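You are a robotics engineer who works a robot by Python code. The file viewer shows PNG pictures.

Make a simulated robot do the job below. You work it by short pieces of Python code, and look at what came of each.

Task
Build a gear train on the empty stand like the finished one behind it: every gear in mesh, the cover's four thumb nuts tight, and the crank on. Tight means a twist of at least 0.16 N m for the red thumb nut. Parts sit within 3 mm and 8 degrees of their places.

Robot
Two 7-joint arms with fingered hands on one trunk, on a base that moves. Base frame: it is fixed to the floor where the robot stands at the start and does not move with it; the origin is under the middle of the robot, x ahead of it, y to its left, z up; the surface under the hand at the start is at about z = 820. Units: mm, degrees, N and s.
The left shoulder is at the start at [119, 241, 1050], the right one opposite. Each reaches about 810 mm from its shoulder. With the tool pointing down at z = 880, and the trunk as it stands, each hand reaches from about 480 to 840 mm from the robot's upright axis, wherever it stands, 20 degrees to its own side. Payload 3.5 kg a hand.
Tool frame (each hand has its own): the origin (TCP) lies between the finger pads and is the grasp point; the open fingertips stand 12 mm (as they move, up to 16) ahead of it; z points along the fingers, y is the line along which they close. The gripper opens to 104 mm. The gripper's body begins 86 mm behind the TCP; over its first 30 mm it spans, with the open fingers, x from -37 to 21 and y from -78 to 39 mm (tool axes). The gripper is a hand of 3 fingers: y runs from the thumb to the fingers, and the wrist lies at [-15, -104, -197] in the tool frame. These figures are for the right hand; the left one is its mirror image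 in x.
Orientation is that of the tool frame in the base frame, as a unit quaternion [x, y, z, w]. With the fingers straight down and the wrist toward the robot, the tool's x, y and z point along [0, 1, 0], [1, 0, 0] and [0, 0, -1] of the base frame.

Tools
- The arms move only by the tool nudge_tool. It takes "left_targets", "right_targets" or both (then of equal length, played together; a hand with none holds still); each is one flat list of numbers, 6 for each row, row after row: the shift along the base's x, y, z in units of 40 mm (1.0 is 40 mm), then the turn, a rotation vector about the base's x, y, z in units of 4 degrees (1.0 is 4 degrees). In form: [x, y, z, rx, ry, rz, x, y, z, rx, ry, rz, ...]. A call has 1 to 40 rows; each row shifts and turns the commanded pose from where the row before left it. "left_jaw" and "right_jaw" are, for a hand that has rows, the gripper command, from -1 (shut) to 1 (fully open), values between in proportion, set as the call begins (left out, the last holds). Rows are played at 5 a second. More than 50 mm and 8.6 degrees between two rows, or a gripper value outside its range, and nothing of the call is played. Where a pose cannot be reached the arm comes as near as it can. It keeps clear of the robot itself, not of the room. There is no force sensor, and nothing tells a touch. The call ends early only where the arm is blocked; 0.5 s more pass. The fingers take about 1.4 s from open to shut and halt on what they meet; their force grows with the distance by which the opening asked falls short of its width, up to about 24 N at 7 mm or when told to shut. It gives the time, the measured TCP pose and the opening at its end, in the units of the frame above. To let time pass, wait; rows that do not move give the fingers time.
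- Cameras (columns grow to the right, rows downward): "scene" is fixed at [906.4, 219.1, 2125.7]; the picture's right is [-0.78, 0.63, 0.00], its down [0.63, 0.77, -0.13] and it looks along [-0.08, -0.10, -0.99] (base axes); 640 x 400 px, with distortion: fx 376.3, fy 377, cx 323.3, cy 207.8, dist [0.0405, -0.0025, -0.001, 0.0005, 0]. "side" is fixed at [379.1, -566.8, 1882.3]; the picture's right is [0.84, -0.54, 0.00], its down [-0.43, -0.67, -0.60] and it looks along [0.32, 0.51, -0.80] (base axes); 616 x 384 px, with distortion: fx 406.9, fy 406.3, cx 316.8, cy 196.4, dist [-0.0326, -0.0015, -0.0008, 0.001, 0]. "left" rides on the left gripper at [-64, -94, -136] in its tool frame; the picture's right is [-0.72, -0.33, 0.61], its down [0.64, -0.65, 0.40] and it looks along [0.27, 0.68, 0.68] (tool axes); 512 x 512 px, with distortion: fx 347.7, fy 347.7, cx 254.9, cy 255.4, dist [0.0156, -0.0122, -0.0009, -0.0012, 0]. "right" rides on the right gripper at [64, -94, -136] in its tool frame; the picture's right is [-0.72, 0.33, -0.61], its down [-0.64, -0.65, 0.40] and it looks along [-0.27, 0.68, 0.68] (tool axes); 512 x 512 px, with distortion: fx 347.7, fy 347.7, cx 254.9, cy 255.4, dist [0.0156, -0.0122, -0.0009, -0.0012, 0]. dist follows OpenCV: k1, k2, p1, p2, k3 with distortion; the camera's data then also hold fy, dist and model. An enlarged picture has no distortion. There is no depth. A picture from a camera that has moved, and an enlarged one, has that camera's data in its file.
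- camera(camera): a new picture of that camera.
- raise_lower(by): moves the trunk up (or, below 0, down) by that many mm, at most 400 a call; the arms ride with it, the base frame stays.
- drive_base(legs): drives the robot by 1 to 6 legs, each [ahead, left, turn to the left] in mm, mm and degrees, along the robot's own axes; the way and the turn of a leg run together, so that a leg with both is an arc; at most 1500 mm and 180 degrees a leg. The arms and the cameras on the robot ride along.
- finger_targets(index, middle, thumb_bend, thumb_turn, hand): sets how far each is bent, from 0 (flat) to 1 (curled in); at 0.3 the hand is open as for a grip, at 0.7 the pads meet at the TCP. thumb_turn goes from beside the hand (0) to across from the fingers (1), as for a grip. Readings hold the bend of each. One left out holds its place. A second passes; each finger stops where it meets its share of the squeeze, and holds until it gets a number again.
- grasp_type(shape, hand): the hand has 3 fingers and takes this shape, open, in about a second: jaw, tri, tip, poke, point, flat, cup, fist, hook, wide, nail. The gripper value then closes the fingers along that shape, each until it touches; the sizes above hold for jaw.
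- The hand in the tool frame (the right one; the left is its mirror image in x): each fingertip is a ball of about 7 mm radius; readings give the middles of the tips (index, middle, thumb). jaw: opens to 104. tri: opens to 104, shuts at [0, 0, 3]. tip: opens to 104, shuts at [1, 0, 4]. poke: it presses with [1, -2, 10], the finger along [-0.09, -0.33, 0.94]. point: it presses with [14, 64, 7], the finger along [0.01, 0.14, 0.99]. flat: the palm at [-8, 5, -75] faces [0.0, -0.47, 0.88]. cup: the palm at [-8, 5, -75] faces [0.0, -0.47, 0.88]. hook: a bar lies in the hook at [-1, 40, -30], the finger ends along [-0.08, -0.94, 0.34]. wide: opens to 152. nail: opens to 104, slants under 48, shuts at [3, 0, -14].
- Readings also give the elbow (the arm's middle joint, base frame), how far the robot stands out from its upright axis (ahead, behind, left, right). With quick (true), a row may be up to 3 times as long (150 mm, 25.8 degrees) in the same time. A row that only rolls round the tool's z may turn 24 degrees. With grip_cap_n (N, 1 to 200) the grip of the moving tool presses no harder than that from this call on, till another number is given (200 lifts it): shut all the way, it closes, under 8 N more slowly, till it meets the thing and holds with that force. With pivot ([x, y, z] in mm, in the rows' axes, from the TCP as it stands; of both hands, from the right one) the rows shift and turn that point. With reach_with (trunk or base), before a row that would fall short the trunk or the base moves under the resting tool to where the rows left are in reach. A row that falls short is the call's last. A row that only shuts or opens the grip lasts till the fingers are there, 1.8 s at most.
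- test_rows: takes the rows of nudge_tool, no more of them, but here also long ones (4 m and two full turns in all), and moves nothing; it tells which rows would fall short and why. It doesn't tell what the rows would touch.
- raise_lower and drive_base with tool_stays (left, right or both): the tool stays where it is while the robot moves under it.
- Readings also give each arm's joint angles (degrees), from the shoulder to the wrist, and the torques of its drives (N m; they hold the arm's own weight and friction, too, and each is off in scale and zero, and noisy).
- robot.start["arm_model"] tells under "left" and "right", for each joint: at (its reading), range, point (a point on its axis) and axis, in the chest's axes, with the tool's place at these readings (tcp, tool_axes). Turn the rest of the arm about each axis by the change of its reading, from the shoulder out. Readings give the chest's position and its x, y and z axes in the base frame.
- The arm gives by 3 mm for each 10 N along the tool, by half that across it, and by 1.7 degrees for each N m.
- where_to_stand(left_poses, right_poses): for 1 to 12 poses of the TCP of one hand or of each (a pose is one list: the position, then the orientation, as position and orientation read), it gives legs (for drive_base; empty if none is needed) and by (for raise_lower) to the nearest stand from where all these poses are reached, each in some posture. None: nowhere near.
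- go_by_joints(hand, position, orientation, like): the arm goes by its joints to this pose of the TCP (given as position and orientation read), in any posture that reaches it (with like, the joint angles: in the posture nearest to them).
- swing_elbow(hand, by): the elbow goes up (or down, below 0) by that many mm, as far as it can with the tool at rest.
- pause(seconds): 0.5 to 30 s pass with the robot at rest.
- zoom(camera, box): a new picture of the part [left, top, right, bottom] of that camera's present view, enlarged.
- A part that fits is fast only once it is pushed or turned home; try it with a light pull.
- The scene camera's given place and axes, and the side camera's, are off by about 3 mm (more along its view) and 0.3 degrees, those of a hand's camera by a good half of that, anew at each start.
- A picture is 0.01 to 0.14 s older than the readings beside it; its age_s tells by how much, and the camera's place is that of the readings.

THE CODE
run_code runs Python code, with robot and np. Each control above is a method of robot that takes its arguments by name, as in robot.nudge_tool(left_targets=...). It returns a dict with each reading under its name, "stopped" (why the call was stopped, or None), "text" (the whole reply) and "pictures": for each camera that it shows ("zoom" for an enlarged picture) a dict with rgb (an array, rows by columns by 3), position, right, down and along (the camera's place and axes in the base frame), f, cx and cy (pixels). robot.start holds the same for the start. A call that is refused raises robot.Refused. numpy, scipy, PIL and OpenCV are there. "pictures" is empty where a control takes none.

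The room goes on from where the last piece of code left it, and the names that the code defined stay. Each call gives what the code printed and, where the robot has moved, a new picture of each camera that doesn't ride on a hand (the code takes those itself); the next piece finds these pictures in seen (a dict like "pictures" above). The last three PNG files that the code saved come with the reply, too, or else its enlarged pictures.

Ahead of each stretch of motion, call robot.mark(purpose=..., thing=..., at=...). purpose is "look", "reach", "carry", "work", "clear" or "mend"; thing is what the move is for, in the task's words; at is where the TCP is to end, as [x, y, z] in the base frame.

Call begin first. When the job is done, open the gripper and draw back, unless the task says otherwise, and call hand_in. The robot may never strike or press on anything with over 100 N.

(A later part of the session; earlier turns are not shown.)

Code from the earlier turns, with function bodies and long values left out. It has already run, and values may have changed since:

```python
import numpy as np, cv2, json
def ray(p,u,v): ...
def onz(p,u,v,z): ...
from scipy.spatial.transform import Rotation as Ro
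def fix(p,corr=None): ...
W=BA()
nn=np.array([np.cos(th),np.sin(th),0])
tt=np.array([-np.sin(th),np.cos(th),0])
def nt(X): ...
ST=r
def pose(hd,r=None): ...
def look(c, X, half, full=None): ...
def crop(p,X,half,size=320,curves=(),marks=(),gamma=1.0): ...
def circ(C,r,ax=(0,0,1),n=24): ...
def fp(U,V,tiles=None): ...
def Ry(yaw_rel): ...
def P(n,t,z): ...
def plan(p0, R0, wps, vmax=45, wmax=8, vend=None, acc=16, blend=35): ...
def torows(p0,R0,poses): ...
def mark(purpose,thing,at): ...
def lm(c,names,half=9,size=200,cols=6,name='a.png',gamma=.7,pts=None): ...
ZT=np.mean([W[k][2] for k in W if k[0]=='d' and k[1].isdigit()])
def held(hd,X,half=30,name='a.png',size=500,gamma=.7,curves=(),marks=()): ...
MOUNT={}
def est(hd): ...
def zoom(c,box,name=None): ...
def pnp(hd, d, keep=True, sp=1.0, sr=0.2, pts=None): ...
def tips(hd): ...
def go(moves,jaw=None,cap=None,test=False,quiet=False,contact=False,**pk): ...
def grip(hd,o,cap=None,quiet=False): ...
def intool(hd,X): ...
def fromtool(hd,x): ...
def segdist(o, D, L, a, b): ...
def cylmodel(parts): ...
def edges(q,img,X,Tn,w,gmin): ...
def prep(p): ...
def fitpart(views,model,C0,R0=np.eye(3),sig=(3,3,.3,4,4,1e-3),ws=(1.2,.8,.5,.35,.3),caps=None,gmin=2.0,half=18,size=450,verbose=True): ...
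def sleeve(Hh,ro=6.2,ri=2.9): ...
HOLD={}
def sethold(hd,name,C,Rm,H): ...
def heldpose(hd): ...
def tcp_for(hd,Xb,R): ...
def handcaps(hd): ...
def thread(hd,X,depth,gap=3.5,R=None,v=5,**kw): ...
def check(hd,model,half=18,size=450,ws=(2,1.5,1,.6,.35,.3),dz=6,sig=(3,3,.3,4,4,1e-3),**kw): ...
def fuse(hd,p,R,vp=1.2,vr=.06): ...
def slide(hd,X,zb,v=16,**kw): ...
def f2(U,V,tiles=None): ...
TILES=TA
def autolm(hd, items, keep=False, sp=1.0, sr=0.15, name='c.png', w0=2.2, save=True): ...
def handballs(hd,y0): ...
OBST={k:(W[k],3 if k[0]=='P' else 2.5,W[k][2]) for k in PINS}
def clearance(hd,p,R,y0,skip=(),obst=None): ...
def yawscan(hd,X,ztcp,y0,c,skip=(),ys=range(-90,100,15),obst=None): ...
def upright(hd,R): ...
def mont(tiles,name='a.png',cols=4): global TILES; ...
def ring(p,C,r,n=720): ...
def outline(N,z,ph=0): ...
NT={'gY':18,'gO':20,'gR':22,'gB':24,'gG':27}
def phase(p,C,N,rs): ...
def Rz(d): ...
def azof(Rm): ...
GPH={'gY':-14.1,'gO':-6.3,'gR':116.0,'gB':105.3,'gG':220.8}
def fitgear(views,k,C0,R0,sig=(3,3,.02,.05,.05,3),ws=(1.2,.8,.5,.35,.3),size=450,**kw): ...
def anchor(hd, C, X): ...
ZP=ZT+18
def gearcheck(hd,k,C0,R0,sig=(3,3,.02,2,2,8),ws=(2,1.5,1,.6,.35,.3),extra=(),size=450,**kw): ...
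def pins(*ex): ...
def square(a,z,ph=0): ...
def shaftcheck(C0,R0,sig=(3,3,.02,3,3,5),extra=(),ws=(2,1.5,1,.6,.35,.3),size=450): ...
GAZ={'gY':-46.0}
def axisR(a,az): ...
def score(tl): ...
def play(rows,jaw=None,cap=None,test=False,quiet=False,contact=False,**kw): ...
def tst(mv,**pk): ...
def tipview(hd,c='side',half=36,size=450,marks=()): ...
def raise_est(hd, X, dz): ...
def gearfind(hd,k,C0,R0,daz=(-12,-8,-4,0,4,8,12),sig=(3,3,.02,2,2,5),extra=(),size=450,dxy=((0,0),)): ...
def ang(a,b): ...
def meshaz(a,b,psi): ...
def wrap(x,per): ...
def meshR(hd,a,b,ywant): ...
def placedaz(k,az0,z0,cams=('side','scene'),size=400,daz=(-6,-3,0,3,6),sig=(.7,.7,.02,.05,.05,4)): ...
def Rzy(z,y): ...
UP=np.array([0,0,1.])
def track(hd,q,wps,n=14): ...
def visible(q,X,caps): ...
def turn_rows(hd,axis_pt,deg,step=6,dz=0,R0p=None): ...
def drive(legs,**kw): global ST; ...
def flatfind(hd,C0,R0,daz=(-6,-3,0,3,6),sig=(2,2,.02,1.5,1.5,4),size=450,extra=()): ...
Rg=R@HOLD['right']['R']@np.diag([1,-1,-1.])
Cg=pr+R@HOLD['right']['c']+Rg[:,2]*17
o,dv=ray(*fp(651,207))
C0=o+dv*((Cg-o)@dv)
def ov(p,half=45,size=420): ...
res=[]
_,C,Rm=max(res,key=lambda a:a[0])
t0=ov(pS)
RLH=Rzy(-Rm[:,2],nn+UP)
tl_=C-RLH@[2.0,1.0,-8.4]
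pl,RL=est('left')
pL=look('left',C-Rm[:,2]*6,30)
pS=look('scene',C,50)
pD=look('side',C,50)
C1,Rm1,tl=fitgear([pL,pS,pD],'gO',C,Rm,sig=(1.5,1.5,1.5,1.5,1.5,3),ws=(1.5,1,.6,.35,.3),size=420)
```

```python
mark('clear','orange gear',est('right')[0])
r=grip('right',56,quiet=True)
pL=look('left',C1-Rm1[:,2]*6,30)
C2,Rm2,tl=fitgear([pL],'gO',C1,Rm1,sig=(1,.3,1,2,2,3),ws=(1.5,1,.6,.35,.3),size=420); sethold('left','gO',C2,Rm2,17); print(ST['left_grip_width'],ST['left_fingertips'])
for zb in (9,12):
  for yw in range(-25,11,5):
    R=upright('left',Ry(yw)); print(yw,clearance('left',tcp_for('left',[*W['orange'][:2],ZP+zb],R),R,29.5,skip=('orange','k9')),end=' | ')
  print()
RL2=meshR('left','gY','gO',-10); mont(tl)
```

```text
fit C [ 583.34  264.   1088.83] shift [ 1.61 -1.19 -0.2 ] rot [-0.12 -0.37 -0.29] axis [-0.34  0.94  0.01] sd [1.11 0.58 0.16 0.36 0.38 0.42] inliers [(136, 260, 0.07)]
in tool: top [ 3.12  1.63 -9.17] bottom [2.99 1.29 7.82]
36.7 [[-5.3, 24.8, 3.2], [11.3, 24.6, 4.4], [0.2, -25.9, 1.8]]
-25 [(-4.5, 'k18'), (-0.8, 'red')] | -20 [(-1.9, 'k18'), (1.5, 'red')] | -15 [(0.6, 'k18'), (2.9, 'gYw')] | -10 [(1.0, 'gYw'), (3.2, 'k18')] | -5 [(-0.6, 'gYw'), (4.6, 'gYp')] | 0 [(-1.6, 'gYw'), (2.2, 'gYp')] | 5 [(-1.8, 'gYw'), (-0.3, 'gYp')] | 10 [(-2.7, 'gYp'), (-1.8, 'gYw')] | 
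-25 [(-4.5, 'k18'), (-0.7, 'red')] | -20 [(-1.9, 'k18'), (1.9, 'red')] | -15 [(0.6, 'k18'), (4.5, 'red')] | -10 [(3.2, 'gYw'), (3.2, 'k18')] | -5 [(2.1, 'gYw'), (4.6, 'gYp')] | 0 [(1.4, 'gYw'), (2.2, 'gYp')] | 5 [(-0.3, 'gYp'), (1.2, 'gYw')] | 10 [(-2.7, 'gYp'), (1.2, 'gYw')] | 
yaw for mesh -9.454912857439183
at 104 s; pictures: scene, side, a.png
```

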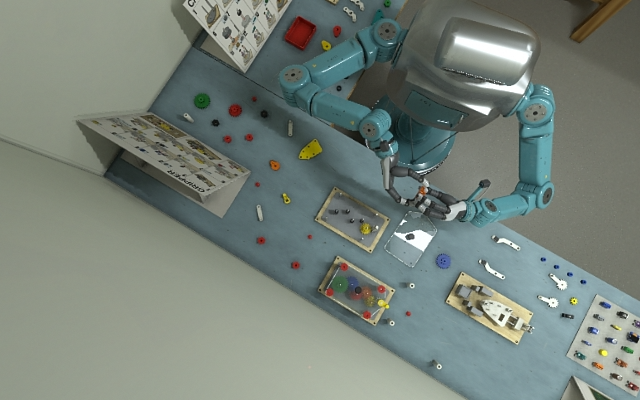

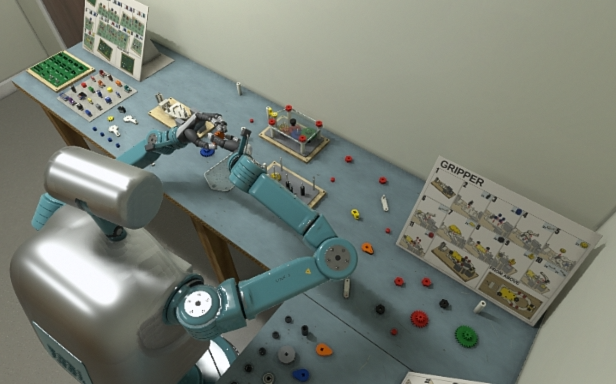

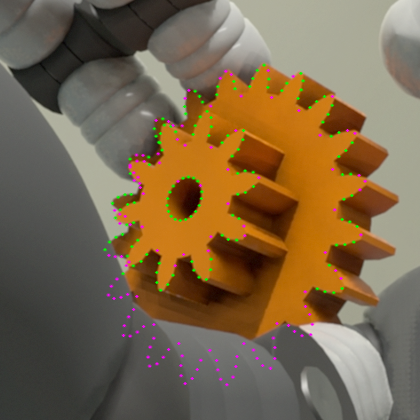

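```python
CAMT={hd:MOUNT[hd][0] for hd in MOUNT}
def setdepth(hd,z):
    c=HOLD[hd]['c']; o=CAMT[hd]; HOLD[hd]['c']=o+(c-o)*(z-o[2])/(c[2]-o[2])
setdepth('left',-10.5)
tl_=tcp_for('left',W['orange']+[0,0,16],RL2); pl,RL=est('left'); pr,R=est('right')
R2=Ry(-10); tg=W['gR']-R2@[-2.2,1.5,0]; tg[2]=ZT+42
rr=torows(pr,R,plan(pr,R,[(pr-R[:,2]*90,R),(P(630,-380,1030),Ry(5)),(tg+[0,0,90],R2),(tg,R2,20)],blend=25))
rl=[np.zeros(6)]*4+torows(pl,RL,plan(pl,RL,[(P(730,-30,1010),RL2),(tl_+[0,0,30],RL2),(tl_,RL2,15)],vmax=35,blend=25))
mark('carry','orange gear',tl_)
r=play({'right':rr,'left':rl})
d=autolm('left',pins('orange','white','s3'),sr=.12)
C0,R0=heldpose('left'); ps=look('side',C0-[0,0,8],34)
C,Rm,tl=gearcheck('left','gO',C0,R0,sig=(2,2,1,2,2,3),extra=[ps],ws=(1.2,.8,.6,.35,.3),size=500); mont(tl)
```

```text
right t=110.3 est [ 819.26 -381.98  861.18] nt [ 636.41 -641.94] yaw -10.1 reading-pred [0.21 0.62 0.87] [ 0.25 -0.06 -0.27] open 55.3 tips [[6.5, 34.9, 3.5], [-11.2, 35.1, 3.9], [0.1, -36.1, 3.5]] 
   q [103.0, 103.9, -86.1, 92.4, 87.7, -54.0, 5.4] tau [2.32, 0.03, 7.94, 0.18, 0.1, 0.68, 0.06] elbow [ 258. -583. 1056.] 
left t=110.3 est [725.76 204.9  918.72] nt [751.82 -58.96] yaw -9.5 reading-pred [0.91 1.34 1.51] [ 0.11 -0.03 -0.08] open 34.8 tips [[-5.3, 24.8, 3.2], [11.3, 24.6, 4.4], [0.3, -25.9, 3.2]] 
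   q [146.3, -8.8, -134.6, 79.1, 106.6, -38.0, 67.2] tau [12.16, 2.82, 2.56, -3.73, -0.45, 0.4, -0.01] elbow [ 471.  155. 1228.] 
pnp left shift [ 0.84 -0.08 -0.58 -0.02 -0.01 -0.11] sd [0.15 0.08 0.16 0.05 0.05 0.04] res mm 0.54 -> p [726.6  204.82 918.14] yaw -9.60 tilt 1.25
fit C [726.81 207.6  926.22] shift [ 0.24  0.4  -2.45] rot [-0.11 -0.75  0.55] axis [-0.01  0.    1.  ] sd [0.18 0.21 0.3  0.38 0.36 0.2 ] inliers [(141, 260, 0.074), (102, 260, 0.109)]
   az -175.3 in tool [ 2.75  0.89 -8.04]
at 110 s; pictures: scene, side, c.png, a.png
```

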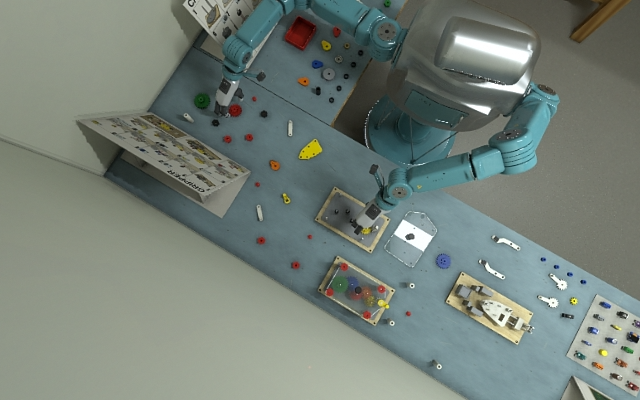

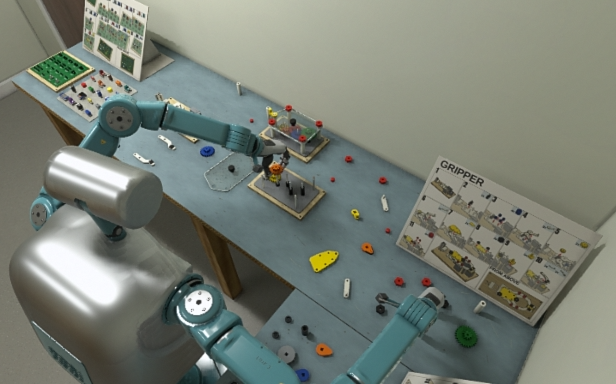

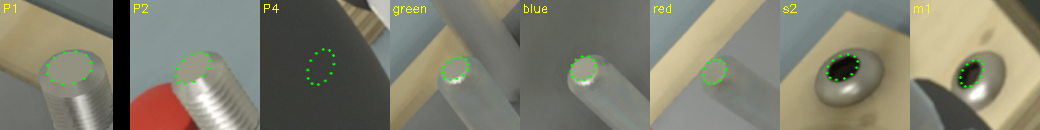

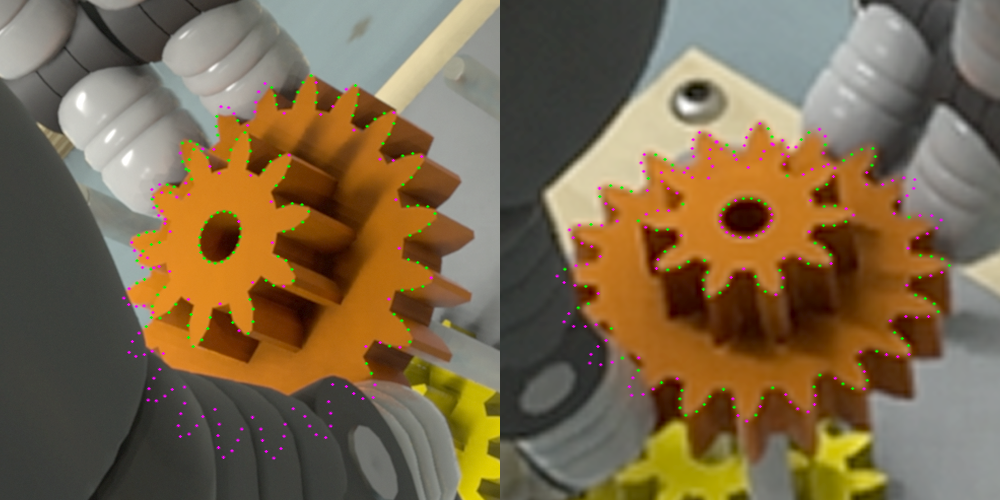

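```python
pL=TILES[0][3]; pS=look('scene',C-[0,0,8],34)
caps=handcaps('left')+[(fromtool('left',[3,25,-85]),fromtool('left',[8,-55,-125]),26,30)]
C2,Rm2,tl=fitgear([pL,ps,pS],'gO',C,Rm,sig=(2,2,2,1,1,2),ws=(1,.8,.6,.35,.3),size=440,caps=handcaps('left')); print(intool('left',C2)); mont(tl[2:]+[crop(pS,C-[0,0,8],34,440,gamma=.6,marks=[W['orange'],W['red'],W['blue'],W['P3'],W['yellow']])])
```

```text
fit C [726.8  207.59 926.25] shift [-0.02 -0.01  0.03] rot [0.01 0.   0.01] axis [-0.01  0.    1.  ] sd [0.13 0.15 0.21 0.36 0.34 0.2 ] inliers [(127, 260, 0.071), (107, 260, 0.111), (14, 260, 0.102)]
[ 2.74  0.87 -8.07]
at 110 s; pictures: a.png
```

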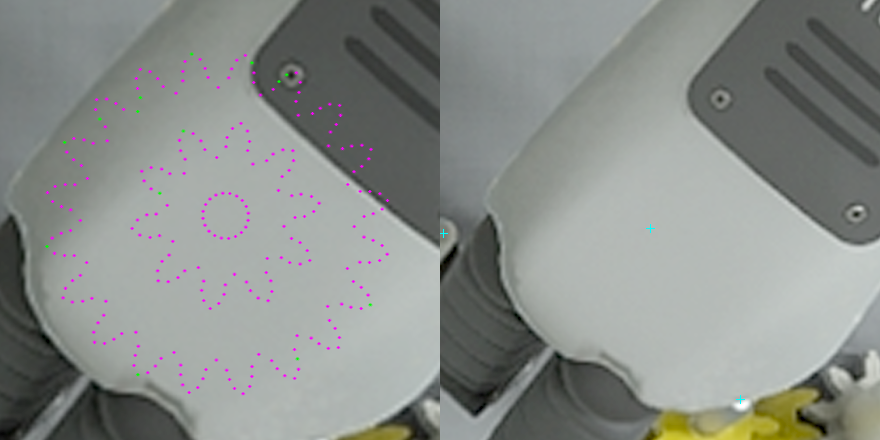

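```python
o=fix(pL)['position']; dv=(C-o)/np.linalg.norm(C-o)
for s in (-2,0,2):
    C2,Rm2,_=fitgear([pL],'gO',C+dv*s,Rm,sig=(3,3,3,2,2,3),ws=(.8,.6,.35,.3),verbose=False); print(s,intool('left',C2))
print(np.degrees(np.arccos(dv@(C-fix(ps)['position'])/np.linalg.norm(C-fix(ps)['position']))))
mont([tipview('left',half=45,size=600,marks=[W['orange'],W['red'],W['blue'],W['P3']])])
```

```text
-2 [ 2.94  1.23 -7.58]
0 [ 2.96  1.29 -7.5 ]
2 [ 3.09  1.48 -7.24]
13.825838244902187
at 110 s; pictures: a.png
```

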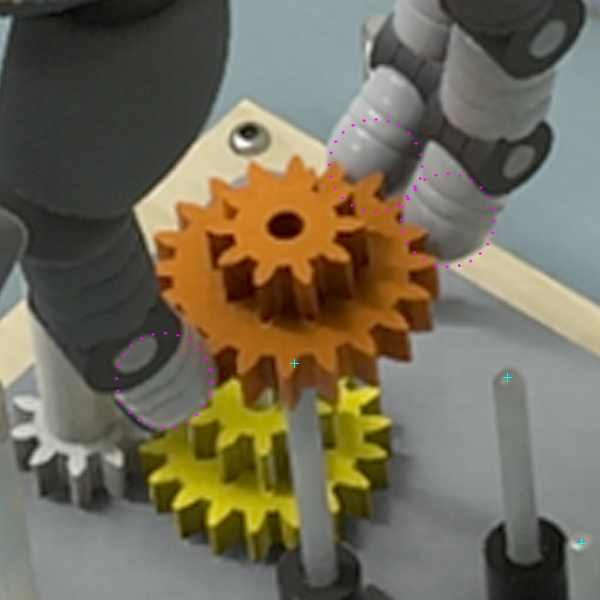

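```python
sethold('left','gO',C,Rm,17); setdepth('left',-8.6)
RL2=meshR('left','gY','gO',-10)
r=thread('left',W['orange'],5,R=RL2,v=4)
C0,R0=heldpose('left'); ps=look('side',C0-[0,0,8],34)
C,Rm,tl=gearcheck('left','gO',C0,R0,sig=(2,2,.02,2,2,3),ws=(1.2,.8,.6,.35,.3),size=450); print(HOLD['left']['c'])
t3=held('right',W['gR']-[0,0,6],34,size=450,marks=[W['gR']]); mont(tl+[crop(ps,C0-[0,0,8],34,450),t3])
```

```text
in tool: top [ 2.75  0.89 -8.04] bottom [2.55 0.76 8.96]
yaw for mesh -10.014462488943366
left t=112.0 est [725.51 204.87 899.44] nt [751.58 -58.91] yaw -10.0 reading-pred [-1.18  1.86  2.22] [0.16 0.13 0.07] open 34.6 tips [[-5.3, 24.8, 3.2], [11.3, 24.6, 4.4], [0.3, -25.9, 3.2]] 
   q [140.7, -5.5, -128.6, 79.4, 97.2, -43.4, 69.7] tau [12.09, 2.69, 3.48, -3.18, -0.35, 0.02, -0.03] elbow [ 485.  175. 1200.] 
fit C [725.73 207.29 908.08] shift [ 0.23  0.03 -0.  ] rot [-0.15  0.2  -0.08] axis [0. 0. 1.] sd [0.08 0.08 0.02 0.62 0.44 0.29] inliers [(142, 260, 0.083)]
   az -175.8 in tool [ 2.45  0.71 -8.6 ]
[ 2.46  0.48 -8.6 ]
at 112 s; pictures: scene, side, a.png
```

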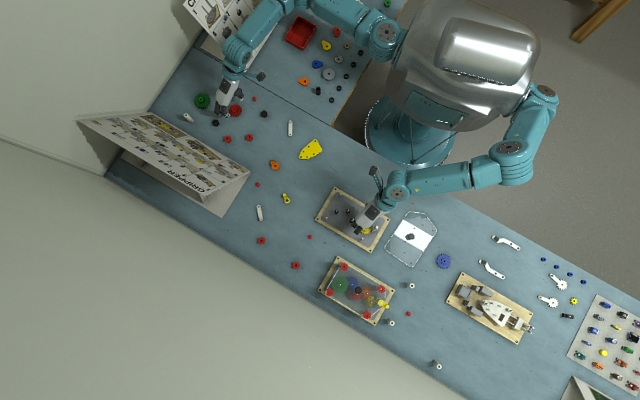

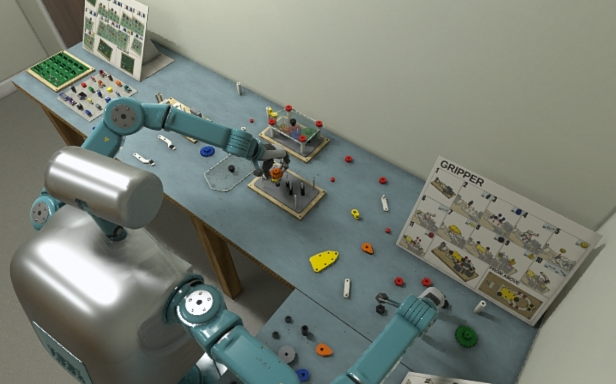

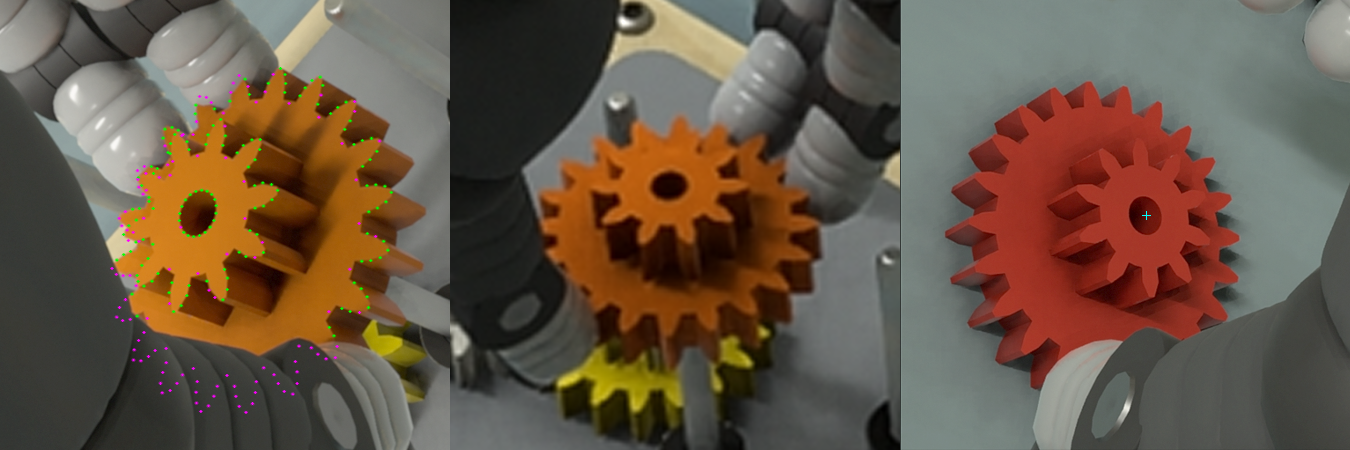

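```python
sethold('left','gO',C,Rm,17)
p,R=est('left'); b=tcp_for('left',[*W['orange'][:2],ZP+11],R)
r=go({'left':[(b+[0,0,10],R,12),(b,R,3)]},blend=2)
C0,R0=heldpose('left'); ps=look('side',C0-[0,0,8],40)
C,Rm,tl=gearcheck('left','gO',C0,R0,sig=(2,2,.02,2,2,3),ws=(1.2,.8,.6,.35,.3),size=450); print(HOLD['left']['c'])
mont(tl+[crop(ps,C0-[0,0,10],40,450),tipview('right',half=45,marks=[W['gR']])],'b.png')
tl=lm('right','gR nutC nutD bn1 gG w4 d6 d7'.split(),cols=6)
```

```text
in tool: top [ 2.45  0.71 -8.6 ] bottom [2.22 0.51 8.4 ]
left t=113.8 est [725.35 204.83 856.74] nt [751.42 -58.89] yaw -10.0 reading-pred [-0.51  0.95  1.4 ] [0.14 0.29 0.06] open 34.6 tips [[-5.3, 24.8, 3.2], [11.3, 24.6, 4.4], [1.9, -26.6, 4.1]] 
   q [130.5, -2.2, -121.6, 80.3, 81.9, -49.2, 75.3] tau [12.76, 1.16, 4.06, -2.02, -0.64, 0.39, 0.05] elbow [ 511.  193. 1156.] 
fit C [725.68 207.58 865.37] shift [ 0.11  0.33 -0.  ] rot [-0.37  0.14 -0.63] axis [0.01 0.01 1.  ] sd [0.09 0.08 0.02 0.45 0.43 0.27] inliers [(134, 260, 0.084)]
   az -176.4 in tool [ 2.75  0.87 -8.59]
[ 2.45  0.71 -8.6 ]
at 114 s; pictures: scene, side, b.png, a.png
```

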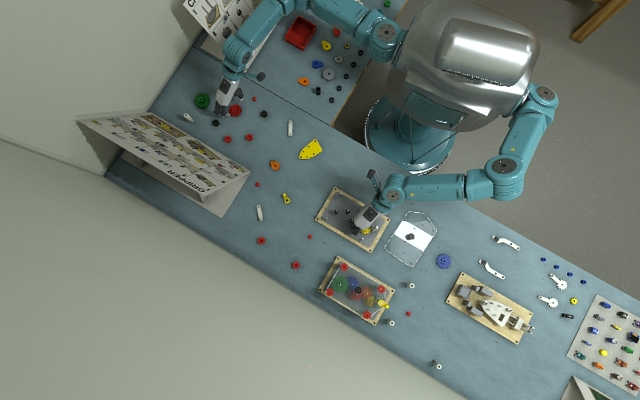

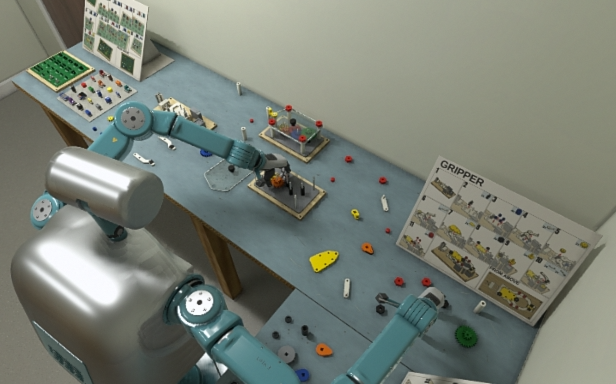

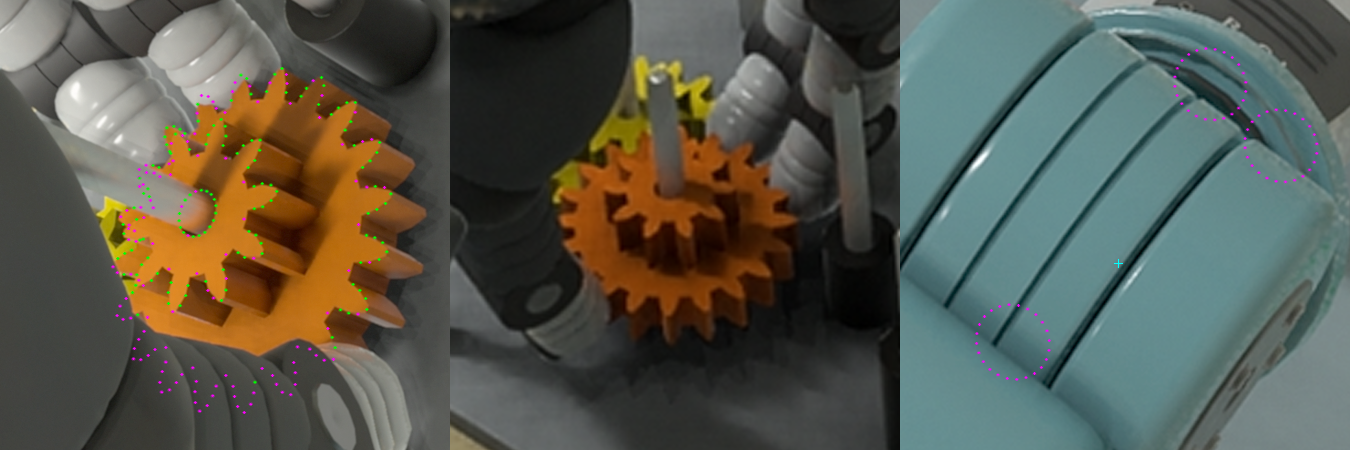

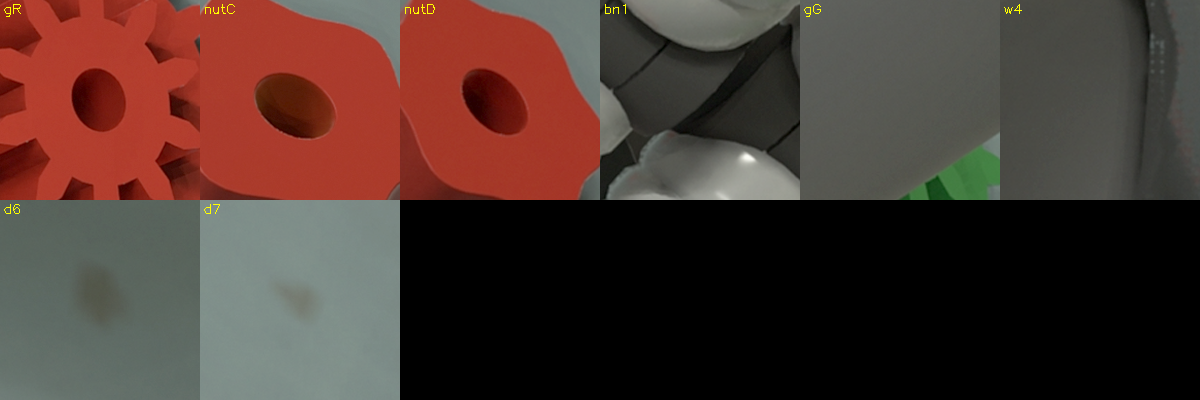

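```python
pnp('right',{'gR':(99,100),'nutC':(295,105),'nutD':(495,101),'d6':(98,295),'d7':(299,300)},keep=True,sr=.12); print('reading-est',pose('right')[0]-est('right')[0])
R2=Ry(-10); tg=W['gR']-R2@[-2.2,1.3,0]; tg[2]=ZT+8+10.8
mark('reach','red gear',tg)
r=play({'right':[np.zeros(6)],'left':[np.zeros(6)]},{'right':25,'left':45},quiet=True)
r=go({'right':[(tg+[0,0,7],R2,10),(tg,R2,3)]},blend=2)
C,Rm,tl=gearcheck('right','gR',np.array([*W['gR'][:2],ZT+17]),Rz(GPH['gR']),sig=(3,3,.02,.05,.05,3))
az,tl2=placedaz('gO',-176,ZP+26,cams=('left',),size=450,daz=(-3,0,3),sig=(1.5,1.5,.02,.05,.05,4)); GAZ['gO']=az
mont(tl+tl2); tl=lm('right','gR nutC nutD'.split(),cols=6,name='b.png')
```

```text
pnp right shift [-0.17  0.02  0.53  0.04  0.05 -0.19] sd [0.11 0.11 0.13 0.08 0.09 0.06] res mm 0.16 -> p [ 819.1  -381.96  861.72] yaw -10.29 tilt 0.14
reading-est [0.3  0.66 0.48]
right t=116.6 est [ 819.35 -381.93  838.17] nt [ 636.51 -641.92] yaw -10.0 reading-pred [ 0.91 -0.11  2.27] [ 0.25 -0.06  0.3 ] open 24.9 tips [[5.9, 20.2, 4.5], [-10.3, 20.3, 3.8], [-0.3, -20.1, 2.6]] 
   q [101.7, 104.1, -88.7, 92.3, 88.4, -49.8, 4.6] tau [2.27, 0.67, 7.59, 0.26, 0.08, 0.61, 0.07] elbow [ 258. -579. 1050.] 
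fit C [ 820.58 -383.18  836.33] shift [-0.38  0.64 -0.  ] rot [ 0.    0.   -0.02] axis [ 0. -0.  1.] sd [0.1  0.08 0.02 0.05 0.05 0.26] inliers [(103, 276, 0.091)]
   az 116.0 in tool [-1.45  1.    1.84]
gO az -175.9 [ 0.17  0.29 -0.  ] [(618, -176.0), (639, -175.9), (591, -175.9)]
at 117 s; pictures: scene, side, a.png, b.png
```

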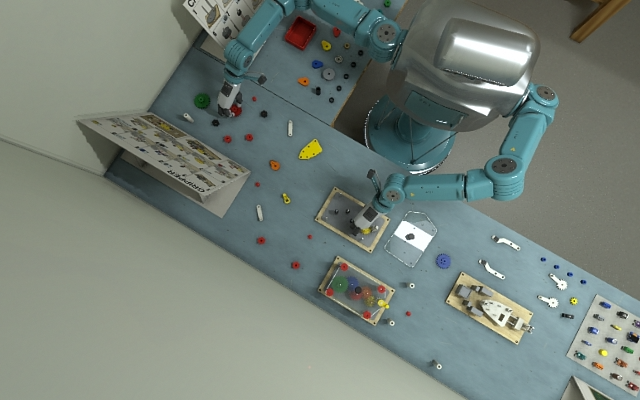

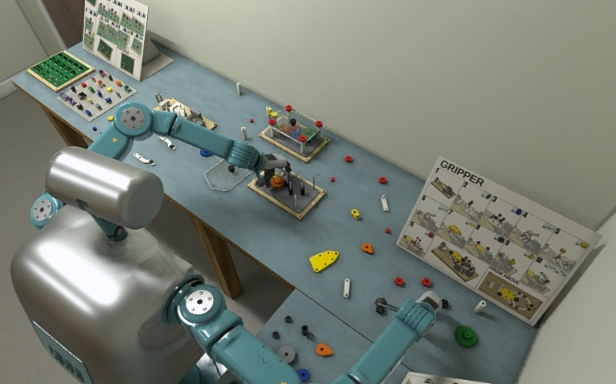

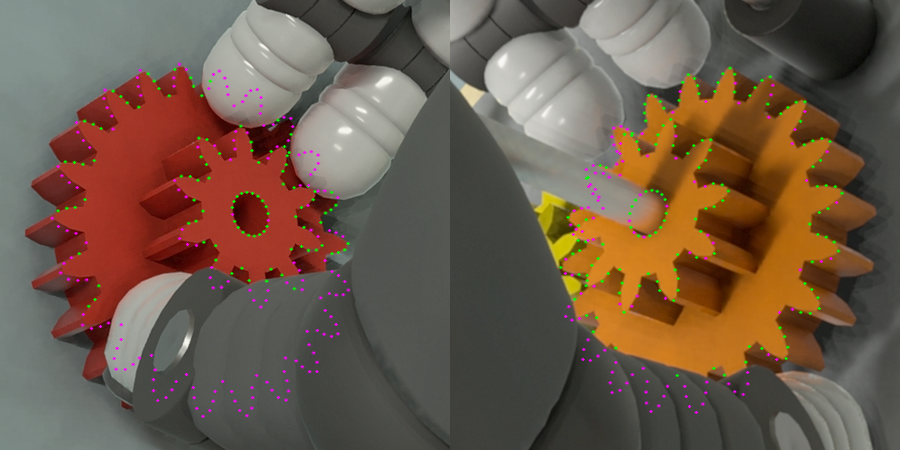

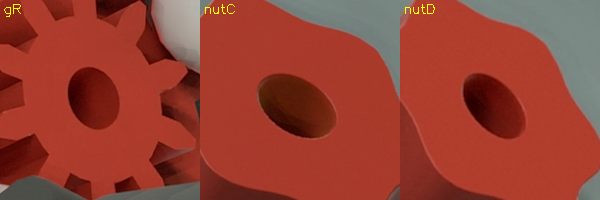

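```python
pnp('right',{'gR':(93,97),'nutC':(297,106),'nutD':(494,106)},keep=False,sr=.08); print(intool('right',W['gR']),est('right')[0][2]-ZT)
pr,R=est('right'); dz=min(0,ZT+18.3-pr[2])
if dz<-.3: r=go({'right':[(pr+[0,0,dz-.3],R)]})
r=grip('right',7,13)
C,Rm,tl=gearfind('right','gR',np.array([*C[:2],ZT+17]),Rm,daz=(-12,-8,-4,0,4,8,12),size=550,dxy=((0,0),(1,0))); sethold('right','gR',C,Rm,17); mont(tl)
```

```text
pnp right shift [-0.53 -0.22  1.29  0.04 -0.01  0.01] sd [0.2  0.09 0.22 0.07 0.07 0.06] res mm 0.11 -> p [ 818.82 -382.15  839.46] yaw -9.96 tilt 0.06
[-2.03  1.81  3.12] 20.13222150708532
right t=117.0 est [ 818.88 -382.17  837.39] nt [ 635.99 -641.98] yaw -9.9 reading-pred [1.48 0.25 2.87] [ 0.2  -0.2   0.26] open 25.1 tips [[6.4, 18.9, 3.6], [-10.3, 20.3, 3.8], [-0.3, -20.1, 2.6]] 
   q [101.7, 104.1, -88.8, 92.3, 88.4, -49.6, 4.6] tau [1.44, 0.53, 5.97, 0.21, 0.14, 0.42, 0.04] elbow [ 258. -579. 1050.] 
right t=117.7 est [ 818.91 -382.13  837.39] nt [ 636.03 -641.95] yaw -9.9 reading-pred [0.42 1.77 1.51] [-0.15 -0.06  0.16] open 19.2 tips [[5.9, 14.2, 3.3], [-10.6, 14.4, 3.5], [-0.3, -20.3, 2.8]] 
   q [101.6, 103.9, -88.6, 92.4, 88.0, -49.8, 4.9] tau [1.33, 0.8, 5.65, 0.34, 0.08, -0.02, 0.01] elbow [ 258. -579. 1050.] 
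scores [(256, np.float64(114.9)), (243, np.float64(106.8)), (239, np.float64(104.0)), (238, np.float64(112.7))]
fit C [ 821.44 -382.38  836.33] shift [ 0.04 -0.03  0.  ] rot [ 0.13 -0.2  -0.  ] axis [-0.    0.13  0.99] sd [0.13 0.14 0.02 0.89 0.68 0.46] inliers [(65, 276, 0.093)]
   az 114.9 in tool [-0.7   2.45  1.07]
in tool: top [-0.7   2.45  1.07] bottom [-2.86  2.11 17.93]
at 118 s; pictures: scene, side, a.png
```

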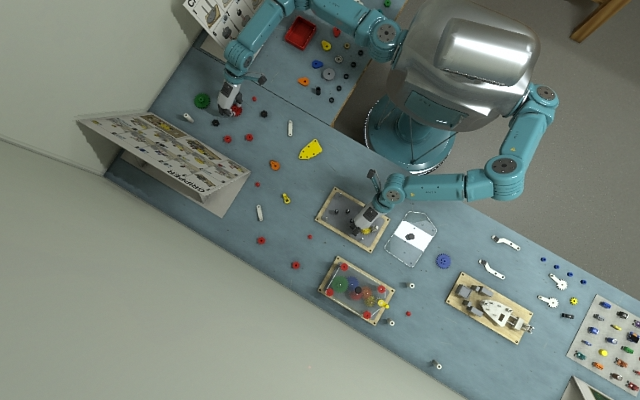

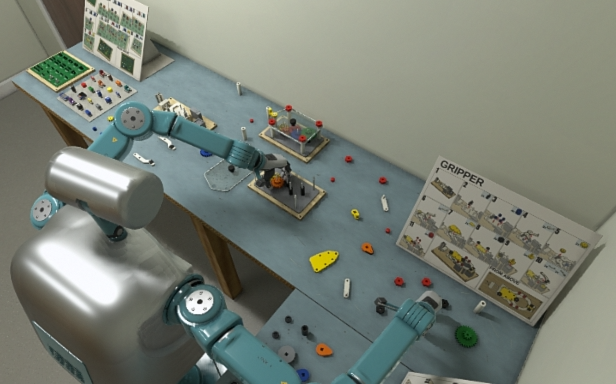

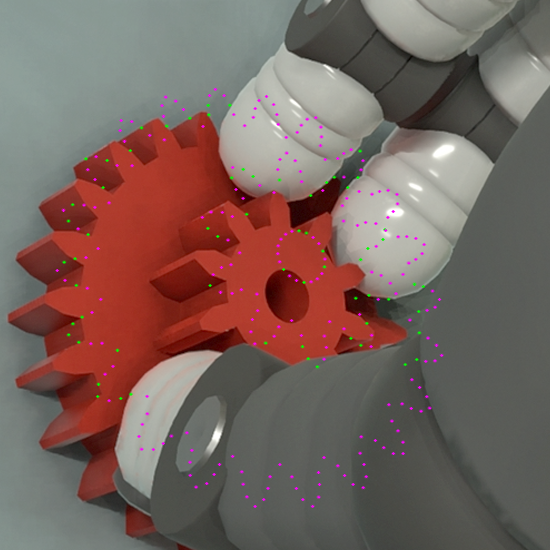

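```python
C0=onz(*fp(287,296),ZT+17)
C,Rm,tl=gearfind('right','gR',C0,Rz(116),daz=(-8,-4,0,4,8),size=450); sethold('right','gR',C,Rm,17)
def dists(hd): return np.linalg.norm(np.array(ST[hd+'_fingertips'])[:,:2]-HOLD[hd]['c'][:2],axis=1)
print(dists('right'))
pr,R=est('right'); mark('carry','red gear',pr+[0,0,14])
r=go({'right':[(pr+[0,0,14],R,5)]})
HOLD['right']['c'][2]=1.6
C,Rm,tl2=gearfind('right','gR',*heldpose('right'),daz=(-3,0,3),size=450,dxy=((0,0),(1,0),(2,0)),sig=(3,3,.02,4,4,5)); sethold('right','gR',C,Rm,17); print(dists('right'))
mont(tl+tl2)
```

```text
scores [(369, np.float64(114.7)), (313, np.float64(114.6)), (300, np.float64(106.8)), (261, np.float64(123.2))]
fit C [ 816.64 -383.73  836.33] shift [ 0.01 -0.04 -0.  ] rot [-0.05 -0.02  0.17] axis [ 0.03 -0.    1.  ] sd [0.11 0.1  0.02 0.63 0.54 0.38] inliers [(89, 276, 0.101)]
   az 114.8 in tool [-1.17 -2.52  1.06]
in tool: top [-1.17 -2.52  1.06] bottom [-1.03 -2.97 18.06]
[18.15 19.37 17.81]
right t=118.9 est [ 818.97 -382.14  851.33] nt [ 636.08 -641.98] yaw -9.9 reading-pred [ 0.99  0.63 -0.19] [-0.24  0.18  0.23] open 17.2 tips [[6.3, 10.5, 3.6], [-10.6, 14.4, 3.5], [1.6, -16.0, 1.4]] 
   q [101.9, 103.9, -86.7, 92.3, 88.1, -52.3, 4.6] tau [2.85, 1.48, 8.05, 0.69, 0.08, 0.69, 0.09] elbow [ 259. -580. 1054.] 
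scores [(291, np.float64(118.8)), (273, np.float64(114.5)), (262, np.float64(114.0)), (225, np.float64(114.1))]
fit C [ 817.63 -384.06  849.73] shift [-0.03 -0.11  0.  ] rot [ 1.29 -0.24  0.85] axis [-0.09  0.05  0.99] sd [0.19 0.13 0.02 1.55 1.13 0.75] inliers [(50, 276, 0.095)]
   az 119.6 in tool [-1.65 -1.66  1.6 ]
in tool: top [-1.65 -1.66  1.6 ] bottom [-2.77 -0.34 18.51]
[14.53 18.39 14.7 ]
at 119 s; pictures: scene, side, a.png
```

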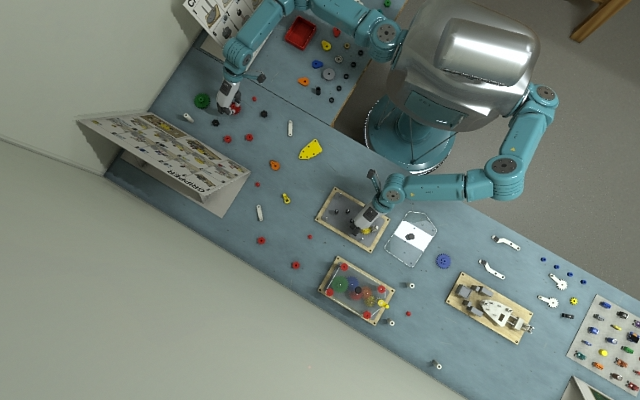

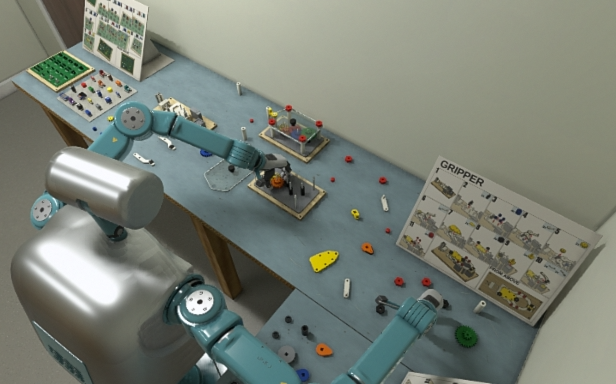

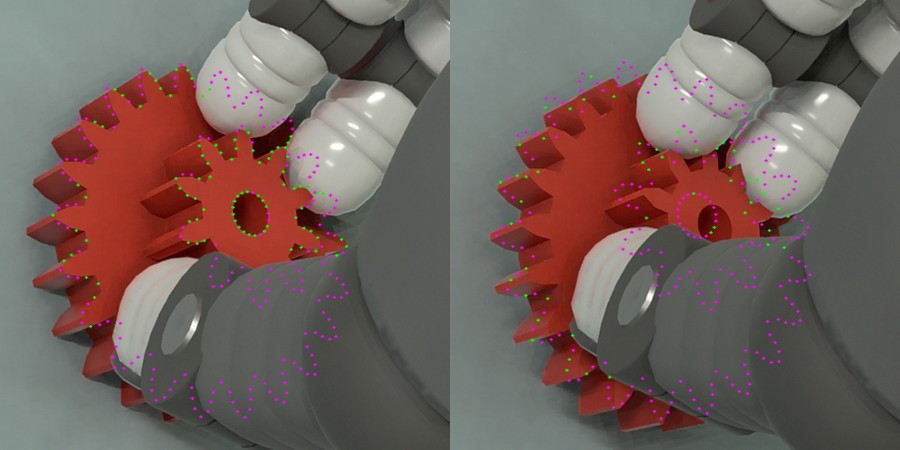

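```python
def gearfind2(hd,k,C0,R0,daz=(-8,-4,0,4,8),tilts=((0,0),(5,0),(-5,0),(0,5),(0,-5)),size=500,extra=(),sigz=.02):
    p2=look(hd,C0-[0,0,6],NT[k]+9); res=[]
    for a in daz:
      for tx,ty in tilts:
        C,Rm,tl=fitgear([p2]+list(extra),k,C0,Ro.from_rotvec(np.radians([tx,ty,0])).as_matrix()@R0@Rz(a),sig=(2,2,sigz,4,4,5),ws=(1.2,.8,.5,.3),size=size,verbose=False); res.append((score(tl),C,Rm,a))
    res.sort(key=lambda a:-a[0]); print('scores',[(s,round(float(azof(Rm)),1)) for s,C,Rm,a in res[:5]])
    C,Rm,tl=fitgear([p2]+list(extra),k,res[0][1],res[0][2],sig=(2,2,sigz,4,4,5),ws=(.6,.35,.3),size=size); print('   az %.1f'%azof(Rm),'in tool',intool(hd,C),'axis in tool',est(hd)[1].T@Rm[:,2]); return C,Rm,tl
C0=onz(*fp(715,222),fromtool('right',[0,0,1.6])[2])
C,Rm,tl=gearfind2('right','gR',C0,Rz(115)); sethold('right','gR',C,Rm,17); print(dists('right'))
r=robot.pause(seconds=2); ST=r; print(r['right_fingertips'],r['right_grip_width'])
C,Rm,tl2=gearcheck('right','gR',C,Rm,sig=(2,2,.02,3,3,3),ws=(1,.6,.35,.3),size=500); mont(tl+tl2)
```

```text
scores [(321, 113.1), (320, 113.3), (316, 114.9), (305, 115.0), (304, 113.8)]
fit C [ 818.56 -386.96  849.73] shift [ 0.01  0.04 -0.  ] rot [ 0.59 -0.88  0.39] axis [ 0.03 -0.04  1.  ] sd [0.12 0.1  0.02 1.3  0.75 0.52] inliers [(84, 276, 0.096)]
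   az 113.5 in tool [-4.67 -1.27  1.6 ] axis in tool [-0.05  0.02 -1.  ]
in tool: top [-4.67 -1.27  1.6 ] bottom [-3.9  -1.6  18.58]
[16.09 16.75 16.01]
[[6.4, 8.5, 3.3], [-10.6, 12.9, 3.0], [-0.7, -16.5, 3.2]] 16.0
fit C [ 818.27 -387.26  849.73] shift [-0.29 -0.31 -0.  ] rot [-0.14 -1.53  0.8 ] axis [ 0.   -0.04  1.  ] sd [0.13 0.1  0.02 0.81 0.81 0.4 ] inliers [(75, 276, 0.074)]
   az 114.4 in tool [-4.92 -1.61  1.6 ]
at 121 s; pictures: scene, side, a.png
```

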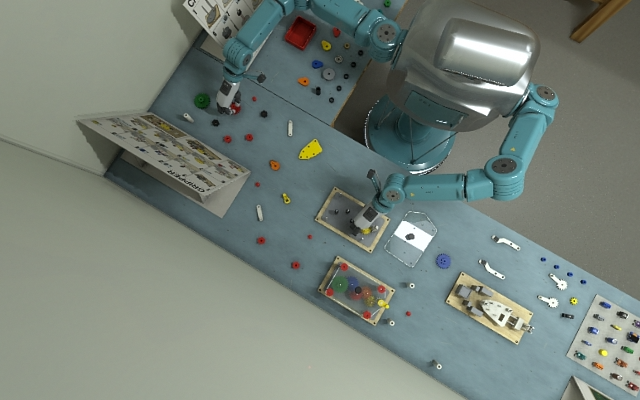

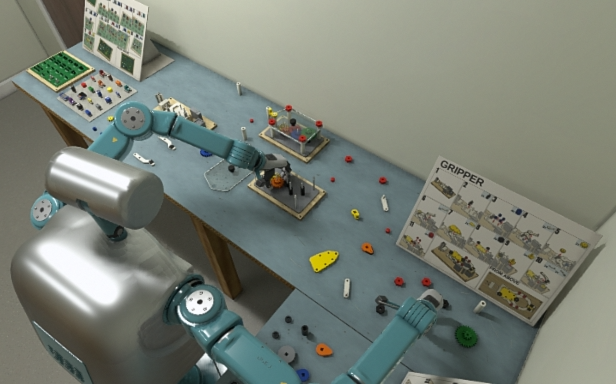

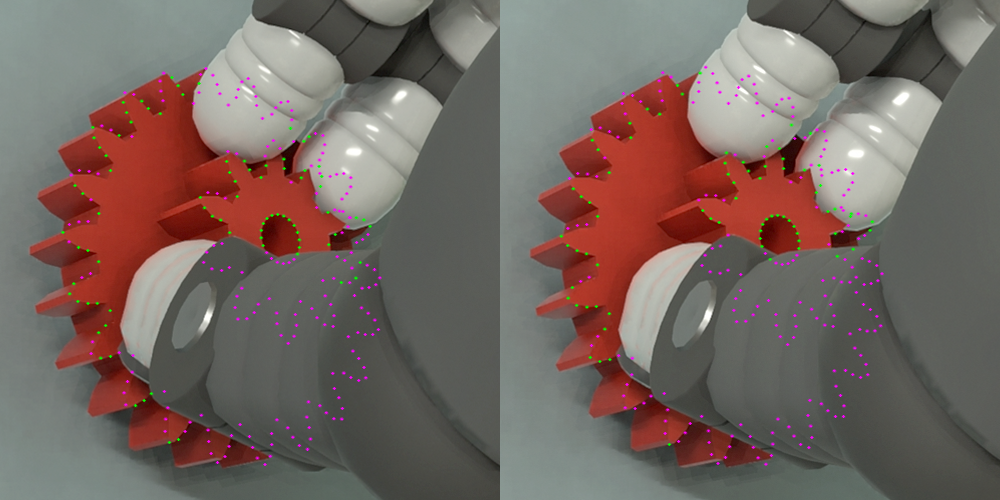

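```python
def creep(pa,pb,X,half=7):
    a=crop(pa,X,half,200)[0]; b=crop(pb,X,half,200)[0]
    g=lambda im:np.float32(im[...,0].astype(float)-im[...,1]); 
    m=np.eye(2,3,dtype=np.float32); cc,m=cv2.findTransformECC(np.float32(a.sum(2)),np.float32(b.sum(2)),m,cv2.MOTION_TRANSLATION,(3,100,1e-6),None,3)
    return m[:,2]*2*half/200
pa=TILES[0][3]; pb=TILES[1][3]; Xe=C+est('right')[1]@[19,0,10]
print('first 2 s',creep(pa,pb,Xe))
r=robot.pause(seconds=2); ST=r; print(r['right_fingertips'],r['right_grip_width'])
C,Rm,tl2=gearcheck('right','gR',C,Rm,sig=(2,2,.02,3,3,3),ws=(1,.6,.35,.3),size=500); pc=tl2[0][1][0]
print('next 2 s',creep(pb,pc,Xe),creep(pb,pc,C+est('right')[1]@[4,2,0],4)); mont(tl2)
```

```text
first 2 s [0.11 0.61]
[[6.3, 9.8, 4.3], [-12.5, 13.5, 3.0], [0.5, -15.9, 2.5]] 15.3
fit C [ 818.89 -387.36  849.73] shift [ 0.62 -0.1  -0.  ] rot [-0.14  1.36  0.76] axis [ 0.03 -0.04  1.  ] sd [0.13 0.1  0.02 0.96 1.13 0.41] inliers [(76, 276, 0.092)]
   az 115.1 in tool [-5.13 -1.01  1.6 ]
next 2 s [0.21 0.14] [ 0.29 -0.36]
at 123 s; pictures: scene, side, a.png
```

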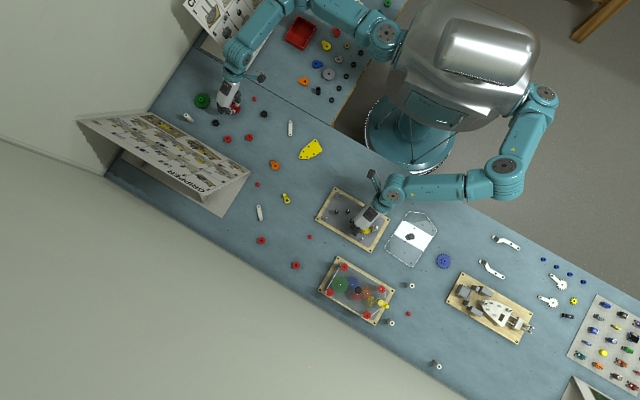

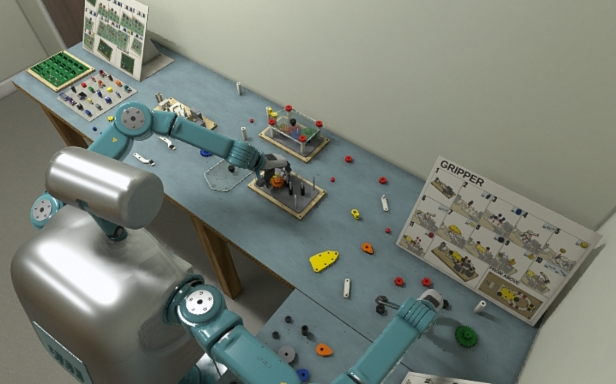

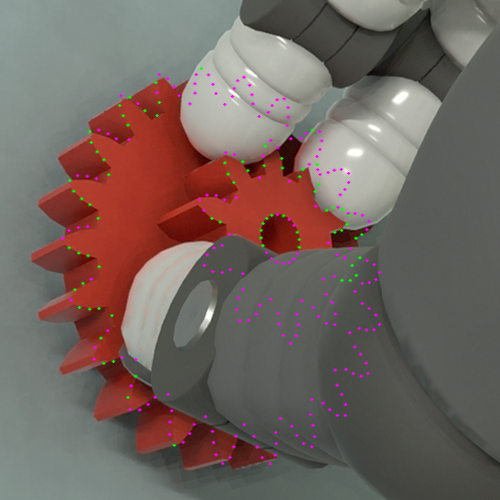

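```python
sethold('right','gR',C,Rm,17)
OBST['gOw']=(W['orange'],22,ZP+17); OBST['gOp']=(W['orange'],12,ZP+26)
R2=meshR('right','gO','gR',10); tg=tcp_for('right',W['red']+[0,0,13],R2); pr,R=est('right')
pl,RL=est('left'); RL2=Ry(0); tl_=W['gB']-RL2@[2.4,1.0,0]; tl_[2]=ZT+42
rl=torows(pl,RL,plan(pl,RL,[(pl+[0,0,120],RL),(P(735,170,975),RL2),(tl_+[0,0,70],RL2),(tl_,RL2,20)],blend=25))
rr=torows(pr,R,plan(pr,R,[(P(640,-560,900),R),(P(690,-300,940),Ry(0)),(tg+[0,0,25],R2),(tg,R2,15)],vmax=42,acc=12,blend=25))
mark('carry','red gear',tg)
r=play({'right':rr,'left':rl})
d=autolm('right',pins('red','white'),sr=.12)
C,Rm,tl=gearfind2('right','gR',*heldpose('right'),daz=(-3,0,3),tilts=((0,0),(3,0),(0,3),(-3,0),(0,-3)))
ps=look('side',C-[0,0,8],36); mont(tl+[crop(ps,C-[0,0,8],36,500,curves=[circ(C,12),circ(C-[0,0,9],24,n=40),circ(C-[0,0,17],24,n=40)],marks=[W['red'],W['blue']])])
```

```text
in tool: top [-5.13 -1.01  1.6 ] bottom [-4.46 -1.32 18.58]
yaw for mesh 6.6934153467404
right t=127.0 est [750.03 192.3  926.94] nt [770.23 -79.19] yaw 6.8 reading-pred [ 0.31  0.03 -0.7 ] [-0.13 -0.1   0.13] open 6.6 tips [[6.3, 9.8, 4.3], [-11.1, 10.0, 3.7], [0.0, -11.9, 2.9]] 
   q [109.6, 25.6, -80.9, 94.4, 58.0, -86.8, 65.2] tau [10.01, 0.24, 7.33, 0.43, -0.36, 0.45, 0.06] elbow [ 564. -355. 1071.] 
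left t=127.0 est [594.34 485.54 861.2 ] nt [725.66 249.81] yaw 0.0 reading-pred [-1.63  1.81  0.27] [-0.16 -0.03  0.11] open 43.8 tips [[-6.2, 30.1, 4.9], [10.5, 28.7, 3.9], [0.2, -31.7, 3.6]] 
   q [133.3, 48.7, -124.2, 104.9, 71.3, -49.4, 59.8] tau [11.71, -1.61, 5.41, -1.12, -0.51, 0.48, -0.02] elbow [ 407.  428. 1135.] 
pnp right shift [ 0.07  0.01 -1.75  0.18 -0.01  0.05] sd [0.11 0.07 0.21 0.05 0.07 0.03] res mm 0.44 -> p [750.1  192.31 925.19] yaw 6.80 tilt 2.45
scores [(212, 129.5), (187, 137.7), (178, 132.5), (170, 136.4), (163, 131.1)]
fit C [752.23 186.5  923.77] shift [ 0.01 -0.09  0.  ] rot [0.3  0.07 0.13] axis [ 0.06 -0.07  1.  ] sd [0.18 0.21 0.02 0.87 0.69 0.39] inliers [(37, 276, 0.094)]
   az 129.7 in tool [-6.08 -0.78  1.64] axis in tool [-0.13  0.04 -0.99]
at 127 s; pictures: scene, side, c.png, a.png
```

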